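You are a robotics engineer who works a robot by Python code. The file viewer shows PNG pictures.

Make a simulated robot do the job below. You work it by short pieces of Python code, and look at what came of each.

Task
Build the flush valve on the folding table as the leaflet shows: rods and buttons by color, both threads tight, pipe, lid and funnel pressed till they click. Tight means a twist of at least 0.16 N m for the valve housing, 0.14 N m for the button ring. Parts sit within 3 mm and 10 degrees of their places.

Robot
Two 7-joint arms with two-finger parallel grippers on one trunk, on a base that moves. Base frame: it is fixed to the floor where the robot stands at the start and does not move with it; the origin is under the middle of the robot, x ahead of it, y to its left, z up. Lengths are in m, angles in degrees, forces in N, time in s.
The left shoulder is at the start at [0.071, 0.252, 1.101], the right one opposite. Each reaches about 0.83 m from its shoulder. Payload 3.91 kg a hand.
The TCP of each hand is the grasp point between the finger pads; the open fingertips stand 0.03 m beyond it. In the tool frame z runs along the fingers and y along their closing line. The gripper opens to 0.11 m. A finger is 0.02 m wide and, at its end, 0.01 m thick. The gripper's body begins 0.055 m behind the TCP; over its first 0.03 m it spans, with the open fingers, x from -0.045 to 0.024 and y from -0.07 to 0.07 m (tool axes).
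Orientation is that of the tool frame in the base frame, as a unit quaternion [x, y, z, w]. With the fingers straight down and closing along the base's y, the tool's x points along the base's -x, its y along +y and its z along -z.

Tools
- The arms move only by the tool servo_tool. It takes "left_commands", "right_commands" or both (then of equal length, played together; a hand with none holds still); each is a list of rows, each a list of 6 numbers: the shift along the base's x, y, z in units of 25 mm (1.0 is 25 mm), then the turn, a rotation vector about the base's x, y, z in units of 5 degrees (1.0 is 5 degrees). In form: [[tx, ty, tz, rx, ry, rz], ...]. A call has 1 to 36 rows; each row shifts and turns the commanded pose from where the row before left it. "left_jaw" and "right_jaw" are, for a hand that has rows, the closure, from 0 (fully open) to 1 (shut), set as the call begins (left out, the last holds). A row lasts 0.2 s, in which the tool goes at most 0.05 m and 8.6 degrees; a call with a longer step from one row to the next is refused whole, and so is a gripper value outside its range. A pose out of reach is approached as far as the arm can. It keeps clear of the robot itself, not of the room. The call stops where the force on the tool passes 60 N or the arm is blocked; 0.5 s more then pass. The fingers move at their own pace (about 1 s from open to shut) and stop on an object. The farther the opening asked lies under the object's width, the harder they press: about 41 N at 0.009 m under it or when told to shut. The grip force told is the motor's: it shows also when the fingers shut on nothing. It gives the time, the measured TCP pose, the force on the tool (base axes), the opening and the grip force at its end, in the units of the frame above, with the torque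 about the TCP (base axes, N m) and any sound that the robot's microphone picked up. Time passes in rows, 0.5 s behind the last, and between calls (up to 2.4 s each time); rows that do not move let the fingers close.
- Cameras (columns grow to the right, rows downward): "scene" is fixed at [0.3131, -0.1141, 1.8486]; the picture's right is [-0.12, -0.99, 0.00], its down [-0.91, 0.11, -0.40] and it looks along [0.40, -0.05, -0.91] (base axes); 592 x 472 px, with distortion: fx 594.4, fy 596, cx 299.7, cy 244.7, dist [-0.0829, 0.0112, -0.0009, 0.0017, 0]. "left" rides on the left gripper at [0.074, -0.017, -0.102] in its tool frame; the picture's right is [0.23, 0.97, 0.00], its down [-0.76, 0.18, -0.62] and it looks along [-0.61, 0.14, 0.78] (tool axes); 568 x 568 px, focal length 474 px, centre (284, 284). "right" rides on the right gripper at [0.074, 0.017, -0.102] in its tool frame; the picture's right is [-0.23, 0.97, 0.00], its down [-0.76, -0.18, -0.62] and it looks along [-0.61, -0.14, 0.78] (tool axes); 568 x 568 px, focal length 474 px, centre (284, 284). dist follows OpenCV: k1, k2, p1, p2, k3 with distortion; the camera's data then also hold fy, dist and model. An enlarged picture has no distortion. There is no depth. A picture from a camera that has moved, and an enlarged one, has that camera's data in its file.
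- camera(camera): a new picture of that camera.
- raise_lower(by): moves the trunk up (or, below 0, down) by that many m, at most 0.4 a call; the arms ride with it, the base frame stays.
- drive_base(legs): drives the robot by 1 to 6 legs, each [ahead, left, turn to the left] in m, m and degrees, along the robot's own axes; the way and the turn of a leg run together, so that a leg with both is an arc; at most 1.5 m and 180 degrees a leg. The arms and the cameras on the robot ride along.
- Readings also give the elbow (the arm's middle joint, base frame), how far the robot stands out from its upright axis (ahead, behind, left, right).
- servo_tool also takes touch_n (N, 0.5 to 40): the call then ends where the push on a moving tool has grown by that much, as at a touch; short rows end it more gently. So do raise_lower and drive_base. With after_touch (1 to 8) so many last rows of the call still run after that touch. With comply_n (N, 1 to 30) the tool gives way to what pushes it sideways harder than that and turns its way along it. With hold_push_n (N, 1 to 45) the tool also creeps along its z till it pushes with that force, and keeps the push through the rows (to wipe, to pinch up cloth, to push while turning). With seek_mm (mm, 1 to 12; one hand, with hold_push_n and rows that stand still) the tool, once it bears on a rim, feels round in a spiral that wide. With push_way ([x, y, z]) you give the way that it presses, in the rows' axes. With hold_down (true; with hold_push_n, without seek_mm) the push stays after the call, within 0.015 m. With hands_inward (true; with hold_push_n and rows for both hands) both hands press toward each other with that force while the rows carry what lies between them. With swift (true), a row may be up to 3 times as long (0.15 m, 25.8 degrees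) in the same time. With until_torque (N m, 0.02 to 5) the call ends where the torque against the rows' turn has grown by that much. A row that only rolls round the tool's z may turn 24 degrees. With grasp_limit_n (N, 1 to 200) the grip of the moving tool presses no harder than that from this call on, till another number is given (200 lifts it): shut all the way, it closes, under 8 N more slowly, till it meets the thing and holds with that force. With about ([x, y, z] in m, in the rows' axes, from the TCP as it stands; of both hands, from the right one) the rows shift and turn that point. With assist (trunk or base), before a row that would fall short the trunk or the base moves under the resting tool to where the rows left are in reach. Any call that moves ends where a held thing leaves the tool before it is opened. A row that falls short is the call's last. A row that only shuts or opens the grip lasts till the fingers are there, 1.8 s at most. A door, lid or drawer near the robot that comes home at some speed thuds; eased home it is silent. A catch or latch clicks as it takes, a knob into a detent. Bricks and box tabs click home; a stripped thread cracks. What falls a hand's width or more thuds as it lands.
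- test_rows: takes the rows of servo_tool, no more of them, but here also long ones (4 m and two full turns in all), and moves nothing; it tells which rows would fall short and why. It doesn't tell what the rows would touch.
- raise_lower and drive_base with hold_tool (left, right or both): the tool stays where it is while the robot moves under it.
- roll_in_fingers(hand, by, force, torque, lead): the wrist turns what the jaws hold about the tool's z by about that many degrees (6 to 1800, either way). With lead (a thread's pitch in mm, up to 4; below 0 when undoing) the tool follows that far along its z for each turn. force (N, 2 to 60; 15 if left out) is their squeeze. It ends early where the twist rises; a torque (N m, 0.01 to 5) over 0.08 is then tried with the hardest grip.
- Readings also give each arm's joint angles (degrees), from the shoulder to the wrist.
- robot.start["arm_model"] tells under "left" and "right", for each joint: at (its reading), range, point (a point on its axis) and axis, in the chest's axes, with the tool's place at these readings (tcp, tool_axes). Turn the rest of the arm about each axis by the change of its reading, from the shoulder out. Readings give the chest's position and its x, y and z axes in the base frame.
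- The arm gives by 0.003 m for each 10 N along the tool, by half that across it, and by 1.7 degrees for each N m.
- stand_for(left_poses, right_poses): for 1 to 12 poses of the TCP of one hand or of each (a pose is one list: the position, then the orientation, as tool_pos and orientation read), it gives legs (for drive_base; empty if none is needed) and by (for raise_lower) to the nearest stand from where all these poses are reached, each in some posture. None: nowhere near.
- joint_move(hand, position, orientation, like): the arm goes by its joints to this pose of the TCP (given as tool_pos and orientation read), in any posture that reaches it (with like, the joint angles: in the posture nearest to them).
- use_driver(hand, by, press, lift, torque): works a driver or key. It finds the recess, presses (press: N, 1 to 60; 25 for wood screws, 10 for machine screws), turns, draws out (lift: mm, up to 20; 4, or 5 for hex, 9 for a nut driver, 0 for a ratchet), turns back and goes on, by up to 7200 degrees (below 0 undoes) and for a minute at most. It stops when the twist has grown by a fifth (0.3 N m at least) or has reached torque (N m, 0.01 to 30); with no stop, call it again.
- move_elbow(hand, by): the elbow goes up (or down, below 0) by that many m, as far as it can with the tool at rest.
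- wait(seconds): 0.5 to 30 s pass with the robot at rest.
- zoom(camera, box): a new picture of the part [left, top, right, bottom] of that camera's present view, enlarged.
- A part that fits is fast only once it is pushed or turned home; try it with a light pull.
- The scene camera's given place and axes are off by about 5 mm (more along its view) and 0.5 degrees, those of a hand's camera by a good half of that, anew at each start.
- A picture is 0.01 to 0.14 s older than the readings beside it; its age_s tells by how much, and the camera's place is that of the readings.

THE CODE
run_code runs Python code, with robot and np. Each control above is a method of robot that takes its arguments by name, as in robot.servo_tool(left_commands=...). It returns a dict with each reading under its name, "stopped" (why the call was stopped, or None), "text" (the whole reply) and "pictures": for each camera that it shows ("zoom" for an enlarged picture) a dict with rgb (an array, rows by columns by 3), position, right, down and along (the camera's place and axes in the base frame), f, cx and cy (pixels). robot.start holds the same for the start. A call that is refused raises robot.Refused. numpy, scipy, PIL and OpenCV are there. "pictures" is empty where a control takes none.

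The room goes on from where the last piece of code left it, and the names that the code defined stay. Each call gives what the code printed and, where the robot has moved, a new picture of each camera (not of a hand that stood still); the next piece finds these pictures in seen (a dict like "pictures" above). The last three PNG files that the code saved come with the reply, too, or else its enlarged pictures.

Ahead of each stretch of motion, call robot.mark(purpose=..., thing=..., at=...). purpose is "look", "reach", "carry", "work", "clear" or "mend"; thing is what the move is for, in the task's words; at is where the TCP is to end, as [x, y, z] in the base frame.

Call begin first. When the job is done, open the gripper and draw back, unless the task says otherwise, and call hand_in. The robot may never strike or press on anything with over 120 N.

Request:
begin()

```text
The code runs in /workdir/runs/start0.
clock: 0.0
left_tool_pos: [0.4322, -0.0158, 1.1011]
left_orientation: [-0.001, 1.0, 0.0, 0.0]
left_ft_force: [0.1, -0.8, 0.4]
left_torque: [-0.02, 0.01, 0.0]
left_gripper_width: 0.11
left_grasp_force: 0.0
left_joint angles: [129.0, 6.8, -67.2, 91.8, -79.2, 113.2, -90.8]
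left_elbow: [0.4007, 0.2647, 1.1644]
right_tool_pos: [0.2987, -0.3121, 1.1556]
right_orientation: [0.0, 1.0, 0.0, 0.001]
right_ft_force: [-1.0, -0.4, 0.4]
right_torque: [0.02, -0.02, -0.02]
right_gripper_width: 0.1102
right_grasp_force: 0.0
right_joint angles: [26.3, 117.5, 43.4, 126.9, -44.0, 100.1, -127.0]
right_elbow: [0.1026, -0.537, 1.2718]
trunk travel left (down, up): [-0.365, 0.149]
robot x, y, heading: [-0.002, 0.0041, 0.3]
stands out: [0.486, 0.302, 0.329, 0.615]
chest position: [0.0534, 0.0005, 1.1099]
chest axes: [[0.8685, 0.0, -0.4957], [0.0, 1.0, 0.0], [0.4957, 0.0, 0.8685]]
at 0 s; pictures: scene, right, left
```

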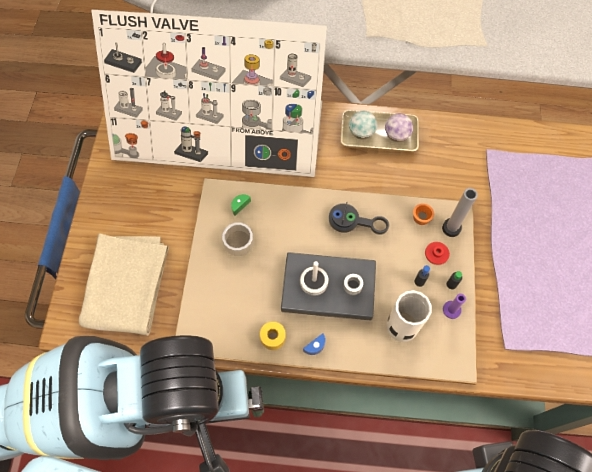

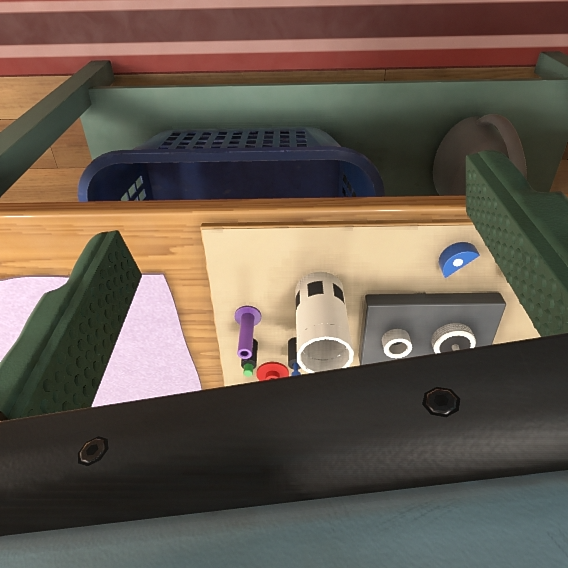

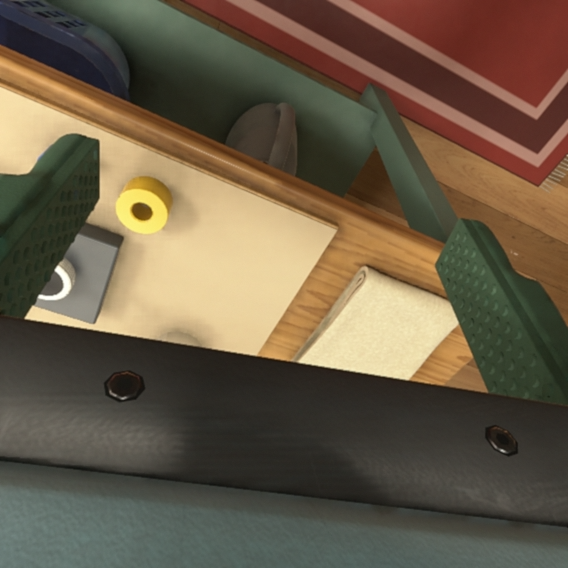

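```python
from PIL import Image
import json
print({k:(v if k not in('pictures',) else list(v.keys())) for k,v in robot.start.items() if k!='text'})
def zm(cam,box,name=None):
    r=robot.zoom(camera=cam,box=box)
    p=r['pictures']['zoom']
    if name: Image.fromarray(p['rgb']).save(name)
    return p
p=zm('scene',[90,0,330,185],'a.png'); print(p['rgb'].shape,{k:v for k,v in p.items() if k!='rgb'})
p=zm('scene',[170,170,490,390],'b.png')
```

```text
{'stopped': None, 'clock': 0.0, 'left_tool_pos': [0.4322, -0.0158, 1.1011], 'left_orientation': [-0.001, 1.0, 0.0, 0.0], 'left_ft_force': [0.1, -0.8, 0.4], 'left_torque': [-0.02, 0.01, 0.0], 'left_gripper_width': 0.11, 'left_grasp_force': 0.0, 'left_joint angles': [129.0, 6.8, -67.2, 91.8, -79.2, 113.2, -90.8], 'left_elbow': [0.4007, 0.2647, 1.1644], 'right_tool_pos': [0.2987, -0.3121, 1.1556], 'right_orientation': [0.0, 1.0, 0.0, 0.001], 'right_ft_force': [-1.0, -0.4, 0.4], 'right_torque': [0.02, -0.02, -0.02], 'right_gripper_width': 0.1102, 'right_grasp_force': 0.0, 'right_joint angles': [26.3, 117.5, 43.4, 126.9, -44.0, 100.1, -127.0], 'right_elbow': [0.1026, -0.537, 1.2718], 'trunk travel left (down, up)': [-0.365, 0.149], 'robot x, y, heading': [-0.002, 0.0041, 0.3], 'stands out': [0.486, 0.302, 0.329, 0.615], 'chest position': [0.0534, 0.0005, 1.1099], 'chest axes': [[0.8685, 0.0, -0.4957], [0.0, 1.0, 0.0], [0.4957, 0.0, 0.8685]], 'pictures': ['scene', 'right', 'left'], 'arm_model': {'left': {'at': [128.98, 6.77, -67.2, 91.79, -79.19, 113.23, -90.78], 'range': [[-66.0, 170.0], [-23.0, 147.0], [-147.0, 147.0], [2.0, 144.0], [-164.0, 164.0], [-115.0, 115.0], [-172.0, 172.0]], 'point': [[0.02, 0.182, 0.0], [0.02, 0.252, 0.0], [0.0971, 0.2638, 0.0624], [0.2721, 0.2637, 0.219], [0.2771, 0.1761, 0.2724], [0.2388, -0.0158, 0.3455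], [0.2661, -0.0158, 0.2977]], 'axis': [[0.0, -1.0, 0.0], [-0.629, 0.0, 0.7774], [-0.772, -0.1178, -0.6246], [0.6153, -0.3848, -0.688], [0.1834, 0.9187, -0.3498], [0.8684, 0.0154, 0.4956], [-0.4956, 0.0004, 0.8685]], 'slides': [False, False, False, False, False, False, False], 'tcp': [0.333, -0.0159, 0.1805], 'tool_axes': [[-0.8685, -0.0017, -0.4956], [-0.0013, 1.0, -0.0011], [0.4956, -0.0004, -0.8685]]}, 'right': {'at': [26.3, 117.5, 43.42, 126.86, -44.02, 100.12, -127.02], 'range': [[-66.0, 170.0], [-23.0, 147.0], [-147.0, 147.0], [2.0, 144.0], [-164.0, 164.0], [-115.0, 115.0], [-172.0, 172.0]], 'point': [[0.02, -0.182, 0.0], [0.02, -0.252, 0.0], [-0.0004, -0.3406, 0.0413], [-0.0367, -0.5377, 0.1638], [0.0073, -0.476, 0.2333], [0.0966, -0.3118, 0.3265], [0.1239, -0.3118, 0.2788]], 'axis': [[0.0, -1.0, 0.0], [-0.8965, 0.0, -0.4431], [-0.2046, -0.887, 0.414], [-0.9016, 0.3354, 0.273], [0.4276, 0.786, 0.4465], [-0.6935, 0.6021, -0.3958], [0.4957, 0.0, -0.8685]], 'slides': [False, False, False, False, False, False, False], 'tcp': [0.1908, -0.3118, 0.1615], 'tool_axes': [[-0.8685, 0.0, -0.4957], [0.0, 1.0, 0.0], [0.4957, 0.0, -0.8685]]}}}
(476, 592, 3) {'position': array([ 0.3131, -0.1141,  1.8486]), 'right': array([-0.1193, -0.9929,  0.    ]), 'down': array([-0.908 ,  0.1091, -0.4045]), 'along': array([ 0.4016, -0.0483, -0.9145]), 'f': 1430.8, 'cx': 518.4, 'cy': 609.2, 'age_s': 0.048}
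at 0 s; pictures: a.png, b.png
```

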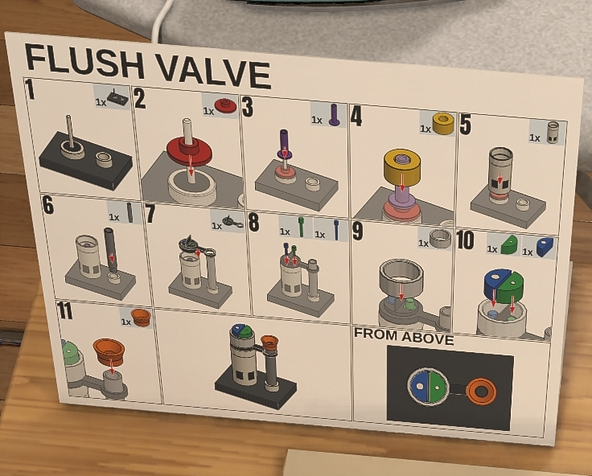

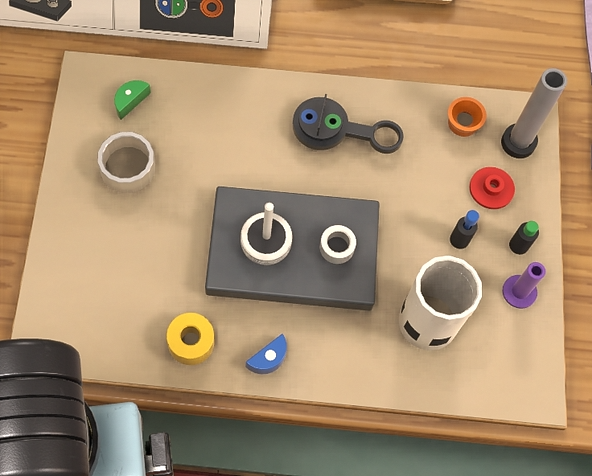

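```python
def zs(cam,boxes,name,cols=2):
    ps=[zm(cam,b) for b in boxes]
    h=max(p['rgb'].shape[0] for p in ps); w=max(p['rgb'].shape[1] for p in ps)
    rows=(len(ps)+cols-1)//cols
    im=np.zeros((h*rows,w*cols,3),np.uint8)
    for i,p in enumerate(ps):
        a=p['rgb']; im[(i//cols)*h:(i//cols)*h+a.shape[0],(i%cols)*w:(i%cols)*w+a.shape[1]]=a
    Image.fromarray(im).save(name)
    return ps
_=zs('scene',[[95,22,190,90],[180,26,275,94],[235,32,330,100],[100,70,195,135]],'a.png')
_=zs('scene',[[180,74,275,140],[235,76,330,144],[100,112,215,170],[225,122,320,180]],'b.png')
```

```text
at 0 s; pictures: a.png, b.png
```

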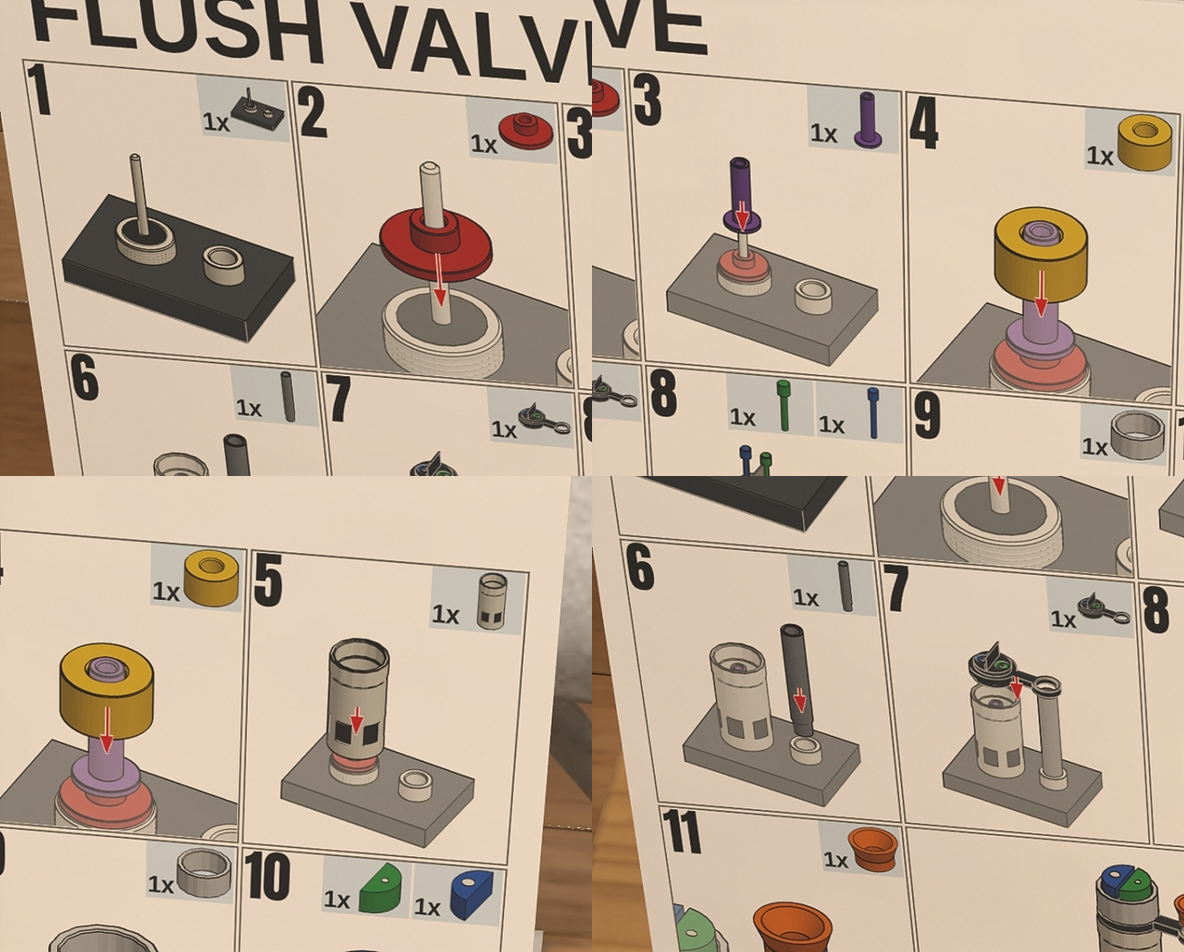

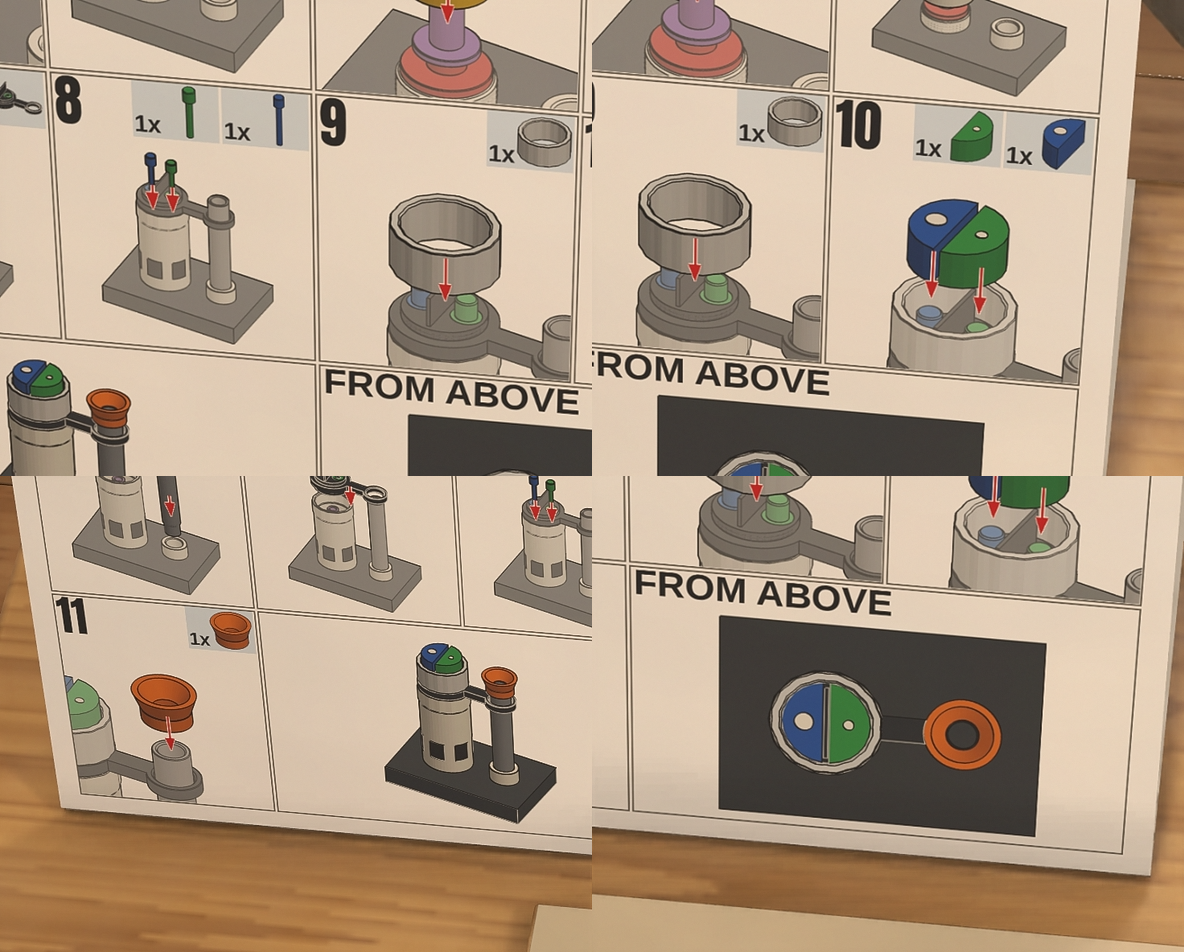

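```python
Z1=zs('scene',[[280,245,380,325],[320,180,400,244],[400,180,490,252],[400,235,480,299]],'a.png')
Z2=zs('scene',[[380,270,480,350],[250,305,340,377],[200,185,290,257],[420,260,490,330]],'b.png')
for p in Z1+Z2: print(p['rgb'].shape,p['f'],p['cx'],p['cy'])
```

```text
(476, 592, 3) 3511.1 116.6 -0.2
(476, 592, 3) 4386.9 -149.7 479.1
(476, 592, 3) 3856.5 -652.0 425.0
(476, 592, 3) 4340.7 -733.8 73.7
(476, 592, 3) 3466.7 -468.9 -145.3
(476, 592, 3) 3889.3 327.3 -393.2
(476, 592, 3) 3889.3 655.1 393.2
(476, 592, 3) 4007.0 -757.6 -103.3
at 0 s; pictures: a.png, b.png
```

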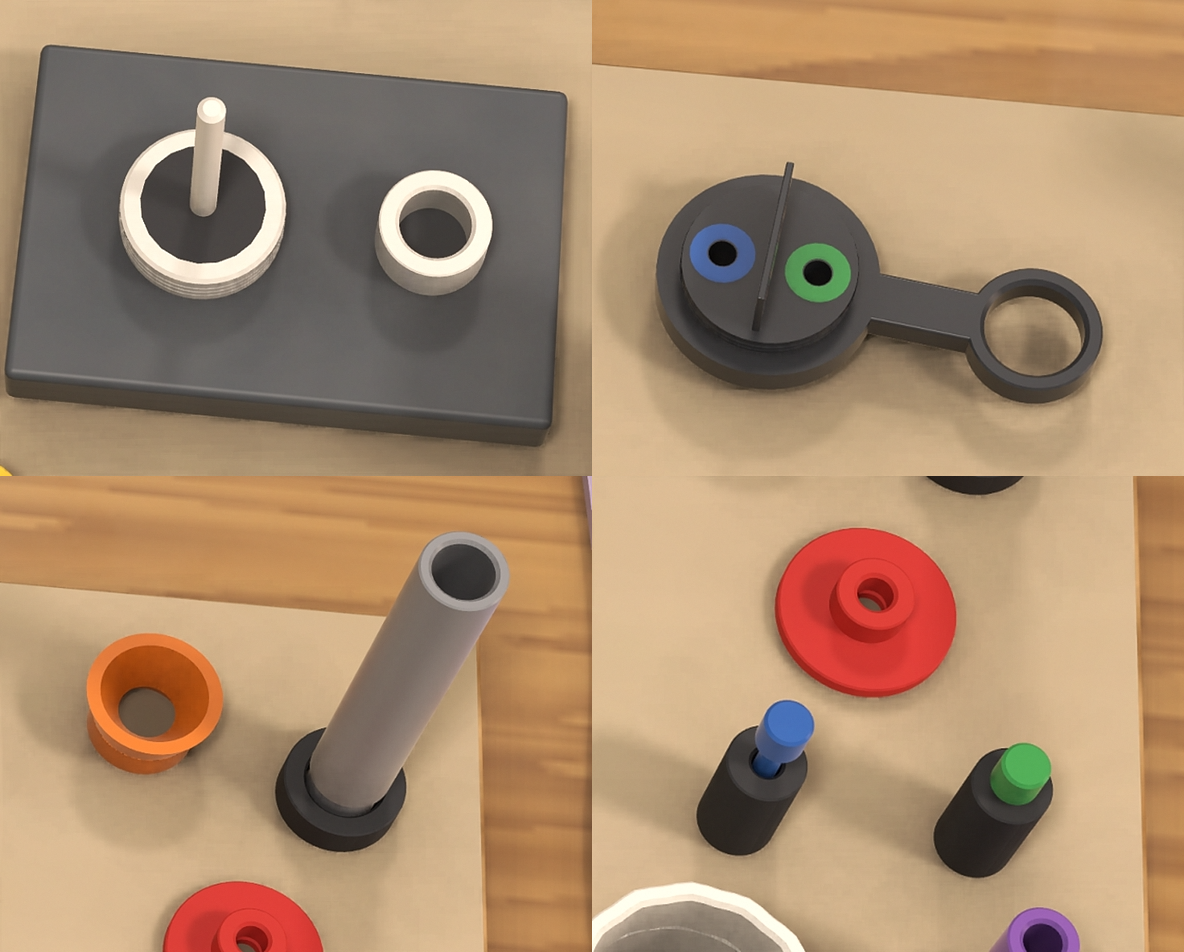

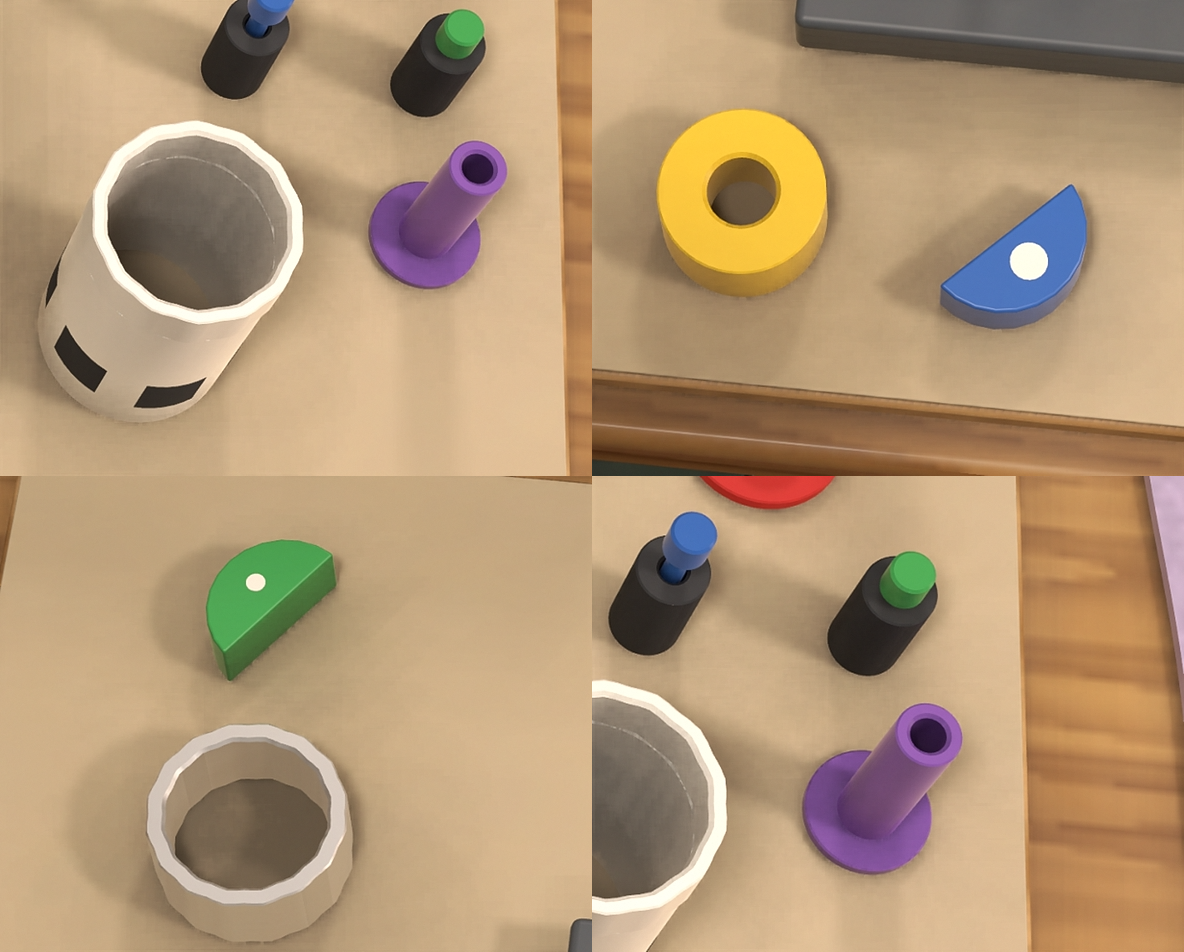

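```python
R1=zs('right',[[215,265,335,385],[280,260,400,380],[355,250,515,410],[420,220,520,320]],'a.png')
L1=zs('left',[[20,150,200,330],[100,160,200,260]],'b.png')
for p in R1+L1: print(p['rgb'].shape,p['f'],p['cx'],p['cy'],p['position'],p['right'],p['down'],p['along'])
```

```text
(568, 568, 3) 2244.3 326.6 89.9 [ 0.2259 -0.2947  1.2594] [ 2.270e-01  9.739e-01 -9.000e-04] [ 0.7614 -0.177   0.6236] [ 0.6072 -0.1421 -0.7818]
(568, 568, 3) 2244.3 18.9 113.6 [ 0.2259 -0.2947  1.2594] [ 2.270e-01  9.739e-01 -9.000e-04] [ 0.7614 -0.177   0.6236] [ 0.6072 -0.1421 -0.7818]
(568, 568, 3) 1683.2 -252.0 120.7 [ 0.2259 -0.2947  1.2594] [ 2.270e-01  9.739e-01 -9.000e-04] [ 0.7614 -0.177   0.6236] [ 0.6072 -0.1421 -0.7818]
(568, 568, 3) 2693.2 -772.5 363.5 [ 0.2259 -0.2947  1.2594] [ 2.270e-01  9.739e-01 -9.000e-04] [ 0.7614 -0.177   0.6236] [ 0.6072 -0.1421 -0.7818]
(568, 568, 3) 1496.2 833.1 422.8 [ 0.3592 -0.0332  1.2052] [-0.2296  0.9733 -0.0013] [0.7611 0.1804 0.6231] [ 0.6066  0.142  -0.7822]
(568, 568, 3) 2693.2 1045.1 704.3 [ 0.3592 -0.0332  1.2052] [-0.2296  0.9733 -0.0013] [0.7611 0.1804 0.6231] [ 0.6066  0.142  -0.7822]
at 0 s; pictures: a.png, b.png
```

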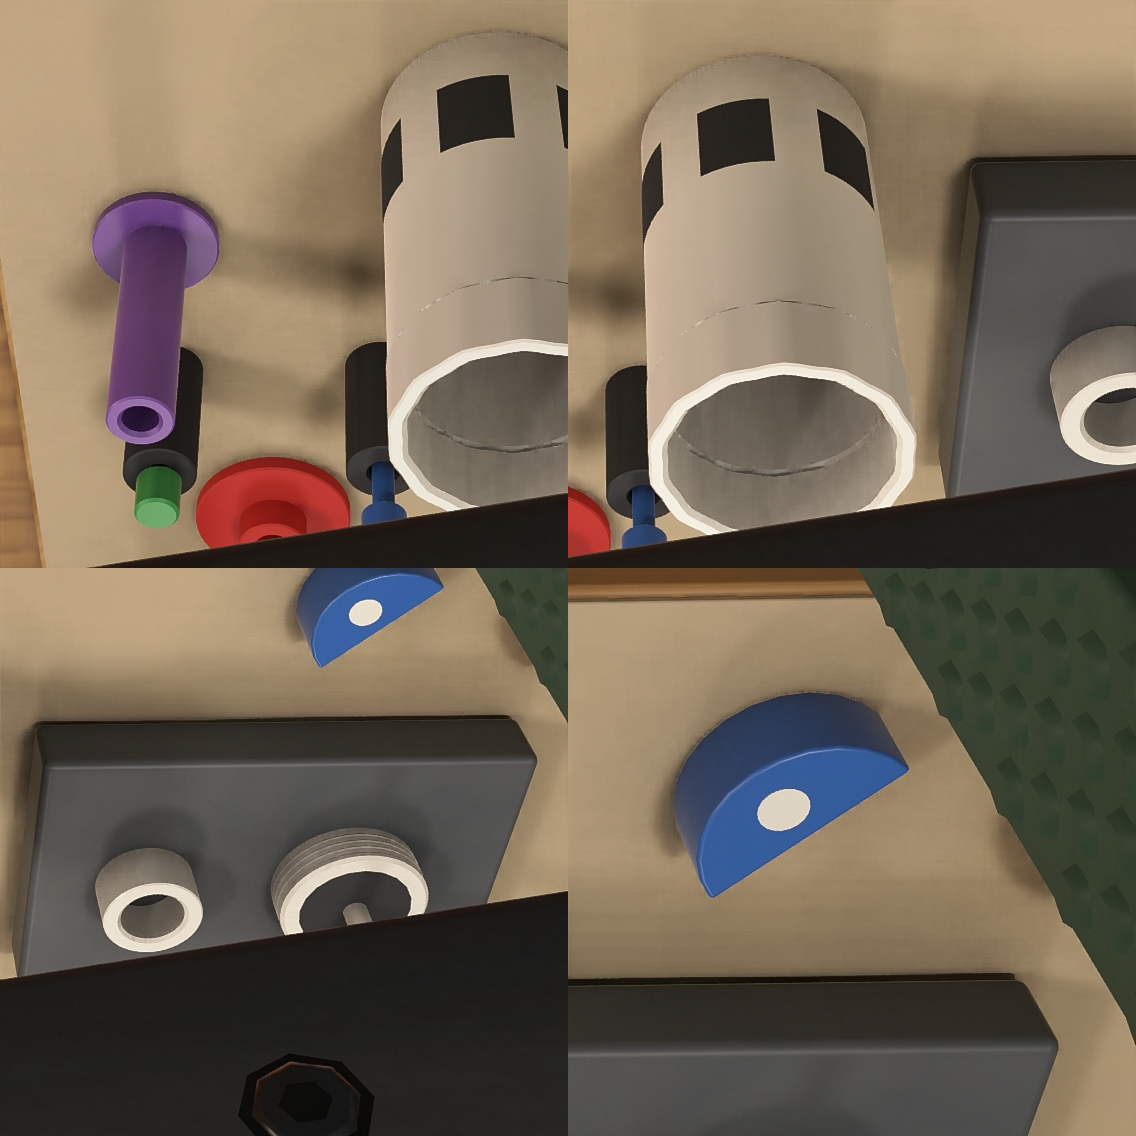

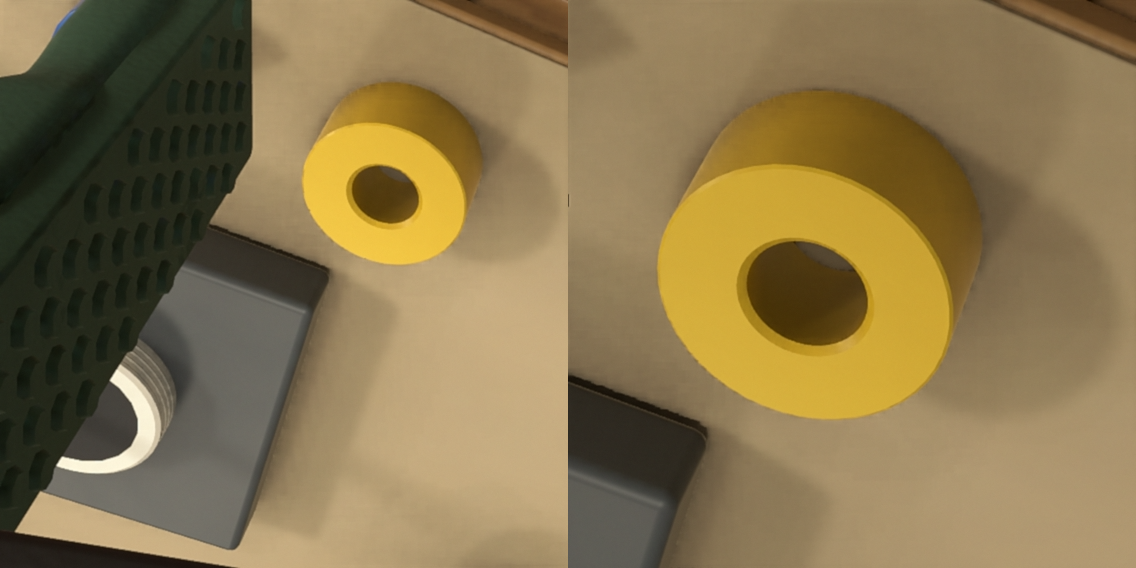

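```python
np.set_printoptions(precision=4,suppress=True)
def ray(p,u,v):
    d=np.array(p['along'])+np.array(p['right'])*(u-p['cx'])/p['f']+np.array(p['down'])*(v-p['cy'])/p['f']
    return np.array(p['position'],float),d/np.linalg.norm(d)
def tri(*obs):
    A=np.zeros((3,3));b=np.zeros(3);rs=[]
    for p,u,v in obs:
        o,d=ray(p,u,v);M=np.eye(3)-np.outer(d,d);A+=M;b+=M@o;rs.append((o,M))
    x=np.linalg.solve(A,b)
    return x,[round(float(np.linalg.norm(M@(x-o)))*1000,1) for o,M in rs]
def onz(p,u,v,z):
    o,d=ray(p,u,v);return o+d*(z-o[2])/d[2]
def proj(p,X):
    d=np.array(X)-p['position'];a=d@p['along']
    return np.stack([p['cx']+p['f']*(d@p['right'])/a,p['cy']+p['f']*(d@p['down'])/a],-1)
print('purple top',tri((Z2[3],929-592,736-476),(R1[0],141,420)))
print('green rod top',tri((Z2[3],911-592,573-476),(R1[0],156,513)))
print('housing top',tri((Z2[0],197,222),(R1[1],782-568,452)))
print('socket top',tri((Z1[0],435,223),(R1[2],153,917-568)))
print('blue dot',tri((Z2[1],1029-592,261),(R1[3],784-568,809-568)))
print('blue c1',tri((Z2[1],1073-592,185),(R1[3],712-568,896-568)))
print('blue c2',tri((Z2[1],942-592,287),(R1[3],908-568,769-568)))
print('yellow top',tri((Z2[1],743-592,190),(L1[1],805-568,293)))
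print('base corner top nl',tri((Z1[0],8,372),(R1[2],535,762-568),(L1[0],307,311)))
print('base corner top nr',tri((Z1[0],549,424),(R1[2],47,766-568)))
print('base corner top fl',tri((Z1[0],44,47),(L1[0],236,547)))
```

```text
purple top (array([ 0.6026, -0.4277,  0.888 ]), [0.8, 0.8])
green rod top (array([ 0.6511, -0.4382,  0.8741]), [1.2, 1.2])
housing top (array([ 0.5858, -0.3345,  0.9253]), [1.0, 1.0])
socket top (array([ 0.6643, -0.254 ,  0.8589]), [1.7, 1.7])
blue dot (array([ 0.5676, -0.1759,  0.8352]), [2.4, 2.4])
blue c1 (array([ 0.5865, -0.1901,  0.8353]), [2.1, 2.1])
blue c2 (array([ 0.5638, -0.1523,  0.8343]), [2.6, 2.6])
yellow top (array([ 0.5897, -0.1033,  0.8467]), [3.1, 3.1])
base corner top nl (array([ 0.6374, -0.1245,  0.842 ]), [4.1, 1.7, 3.0])
base corner top nr (array([ 0.6035, -0.2804,  0.8416]), [1.8, 1.8])
base corner top fl (array([ 0.7406, -0.1458,  0.8414]), [3.3, 3.3])
at 0 s; pictures: none, as the robot has not moved
```

```python
import cv2
from scipy.spatial.transform import Rotation as Rot
zb=0.819
print('lid ctr',onz(Z1[1],770-592,262,0.84),'lid ring',onz(Z1[1],1035-592,328,0.835))
print('funnel',onz(Z1[2],154,694-476,0.842),'pipe base',onz(Z1[2],342,778-476,0.835))
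print('red',onz(Z1[3],875-592,594-476,0.833))
print('blue rod',onz(Z1[3],788-592,723-476,0.884))
print('green btn',onz(Z2[2],256,582-476,0.835),'ring',onz(Z2[2],247,813-476,0.845))
print('seat',onz(Z1[0],203,205,0.857))
full=zm('scene',[0,0,592,472],'a.png')
print({k:v for k,v in full.items() if k!='rgb'})
ps=robot.start['pictures']
print({k:v for k,v in ps['scene'].items() if k!='rgb'})
for u,v in [(10,203),(200,200),(460,196)]: print('edge',onz(ps['right'],u,v,0.80))
for u,v in [(0,45),(440,243)]: print('edge',onz(ps['left'],u,v,0.80))
print('shelf',tri((ps['right'],540,55),(ps['left'],372,86)))
print('shelf edge',[onz(ps['right'],u,v,0.2) for u,v in [(110,88),(540,82)]])
print('legs',[onz(ps['right'],u,v,0.0) for u,v in [(100,61),(550,53)]],onz(ps['left'],378,86,0))
def Q(yaw,tilt=0):
    # fingers down; yaw about base z (0: camera on the robot's side); tilt>0 points the fingers ahead
    return (Rot.from_euler('z',yaw,degrees=True)*Rot.from_euler('y',-tilt,degrees=True)*Rot.from_quat([0,1,0,0]))
def P(x,y,z,yaw=0,tilt=0): return [x,y,z]+list(Q(yaw,tilt).as_quat())
print(robot.stand_for(right_poses=[P(0.76,-0.46,0.95),P(0.76,-0.46,1.1),P(0.79,-0.41,0.85),P(0.8,-0.27,0.85),P(0.6,-0.43,0.88),P(0.675,-0.187,1.1)],left_poses=[P(0.86,-0.08,0.85),P(0.59,-0.10,0.85),P(0.675,-0.187,1.05)])['text'])
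```

```text
lid ctr [ 0.8066 -0.2583  0.84  ] lid ring [ 0.7822 -0.3237  0.835 ]
funnel [ 0.7927 -0.4091  0.842 ] pipe base [ 0.7626 -0.46    0.835 ]
red [ 0.716  -0.4234  0.833 ]
blue rod [ 0.6653 -0.3801  0.884 ]
green btn [ 0.8641 -0.0619  0.835 ] ring [ 0.785  -0.0541  0.845 ]
seat [ 0.6784 -0.1842  0.857 ]
{'position': array([ 0.3131, -0.1141,  1.8486]), 'right': array([-0.1193, -0.9929,  0.    ]), 'down': array([-0.908 ,  0.1091, -0.4045]), 'along': array([ 0.4016, -0.0483, -0.9145]), 'f': 574.1, 'cx': 300.8, 'cy': 244.4, 'age_s': 0.048}
{'position': array([ 0.3131, -0.1141,  1.8486]), 'right': array([-0.1193, -0.9929,  0.    ]), 'down': array([-0.908 ,  0.1091, -0.4045]), 'along': array([ 0.4016, -0.0483, -0.9145]), 'f': 594.4, 'cx': 299.7, 'cy': 244.7, 'fy': 596.0, 'dist': array([-0.0829,  0.0112, -0.0009,  0.0017,  0.    ]), 'model': 'radial', 'age_s': 0.048}
edge [ 0.4049 -0.6438  0.8   ]
edge [ 0.4484 -0.4406  0.8   ]
edge [ 0.5074 -0.1656  0.8   ]
edge [ 0.4925 -0.23    0.8   ]
edge [0.5846 0.1832 0.8   ]
shelf (array([ 0.6459,  0.2525, -0.0024]), [1.8, 1.8])
shelf edge [array([ 0.4391, -0.7293,  0.2   ]), array([0.6357, 0.1695, 0.2   ])]
legs [array([ 0.4145, -0.8066,  0.    ]), array([0.6475, 0.2741, 0.    ])] [0.6403 0.2669 0.    ]
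legs: [[0.375, 0.0, 0.0], [0.0, 0.0, -15.0]]
by: 0.0
at 0 s; pictures: scene, a.png
```

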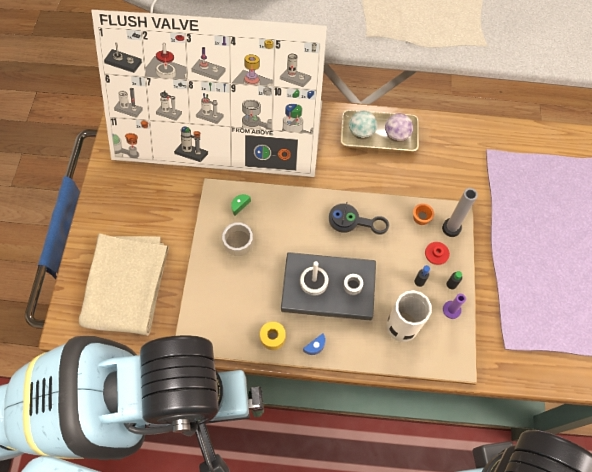

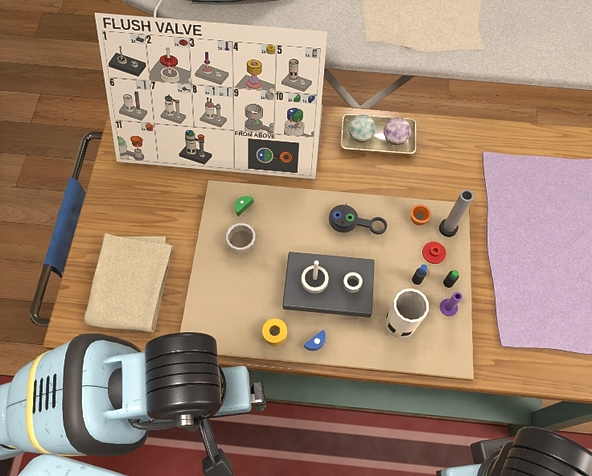

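```python
import time, pickle
def mosaic(cam,box,s):
    W,H=(592,472) if cam=='scene' else (568,568)
    tw,th=W/s,H/s
    l,t,r,b=box
    nx=max(1,int(np.ceil((r-l-4)/(tw-4)-1e-6)));ny=max(1,int(np.ceil((b-t-4)/(th-4)-1e-6)))
    xs=np.linspace(l,max(l,r-tw),nx);ys=np.linspace(t,max(t,b-th),ny)
    tiles=[zm(cam,[float(x),float(y),float(min(W,x+tw)),float(min(H,y+th))]) for y in ys for x in xs]
    f=float(np.median([p['f'] for p in tiles]))
    x0=min(-p['cx']/p['f'] for p in tiles);x1=max((p['rgb'].shape[1]-p['cx'])/p['f'] for p in tiles)
    y0=min(-p['cy']/p['f'] for p in tiles);y1=max((p['rgb'].shape[0]-p['cy'])/p['f'] for p in tiles)
    w,h=int((x1-x0)*f),int((y1-y0)*f);cx,cy=-x0*f,-y0*f
    out=np.zeros((h,w,3),np.uint8)
    for p in tiles:
        k=f/p['f']
        M=np.array([[k,0,cx-0.5-k*(p['cx']-0.5)],[0,k,cy-0.5-k*(p['cy']-0.5)]])
        a=cv2.warpAffine(p['rgb'],M,(w,h),flags=cv2.INTER_CUBIC,borderMode=cv2.BORDER_REPLICATE)
        m=np.zeros(p['rgb'].shape[:2],np.uint8);m[1:-1,1:-1]=255
        m=cv2.warpAffine(m,M,(w,h),flags=cv2.INTER_NEAREST)>0
        out[m]=a[m]
    q={k:np.array(v,float) for k,v in tiles[0].items() if k in('position','right','down','along')}
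    q.update(rgb=out,f=f,cx=cx-0.5,cy=cy-0.5,cam=cam)
    return q
t=time.time()
S0=mosaic('scene',[170,170,490,390],6);print(time.time()-t,S0['rgb'].shape)
R0=mosaic('right',[190,210,520,390],5);L0=mosaic('left',[20,150,350,370],4);print(time.time()-t)
Image.fromarray(S0['rgb']).save('a.png');Image.fromarray(R0['rgb']).save('b.png');Image.fromarray(L0['rgb']).save('c.png')
```

```text
9.033631563186646 (1327, 1927, 3)
17.34940004348755
at 0 s; pictures: a.png, b.png, c.png
```

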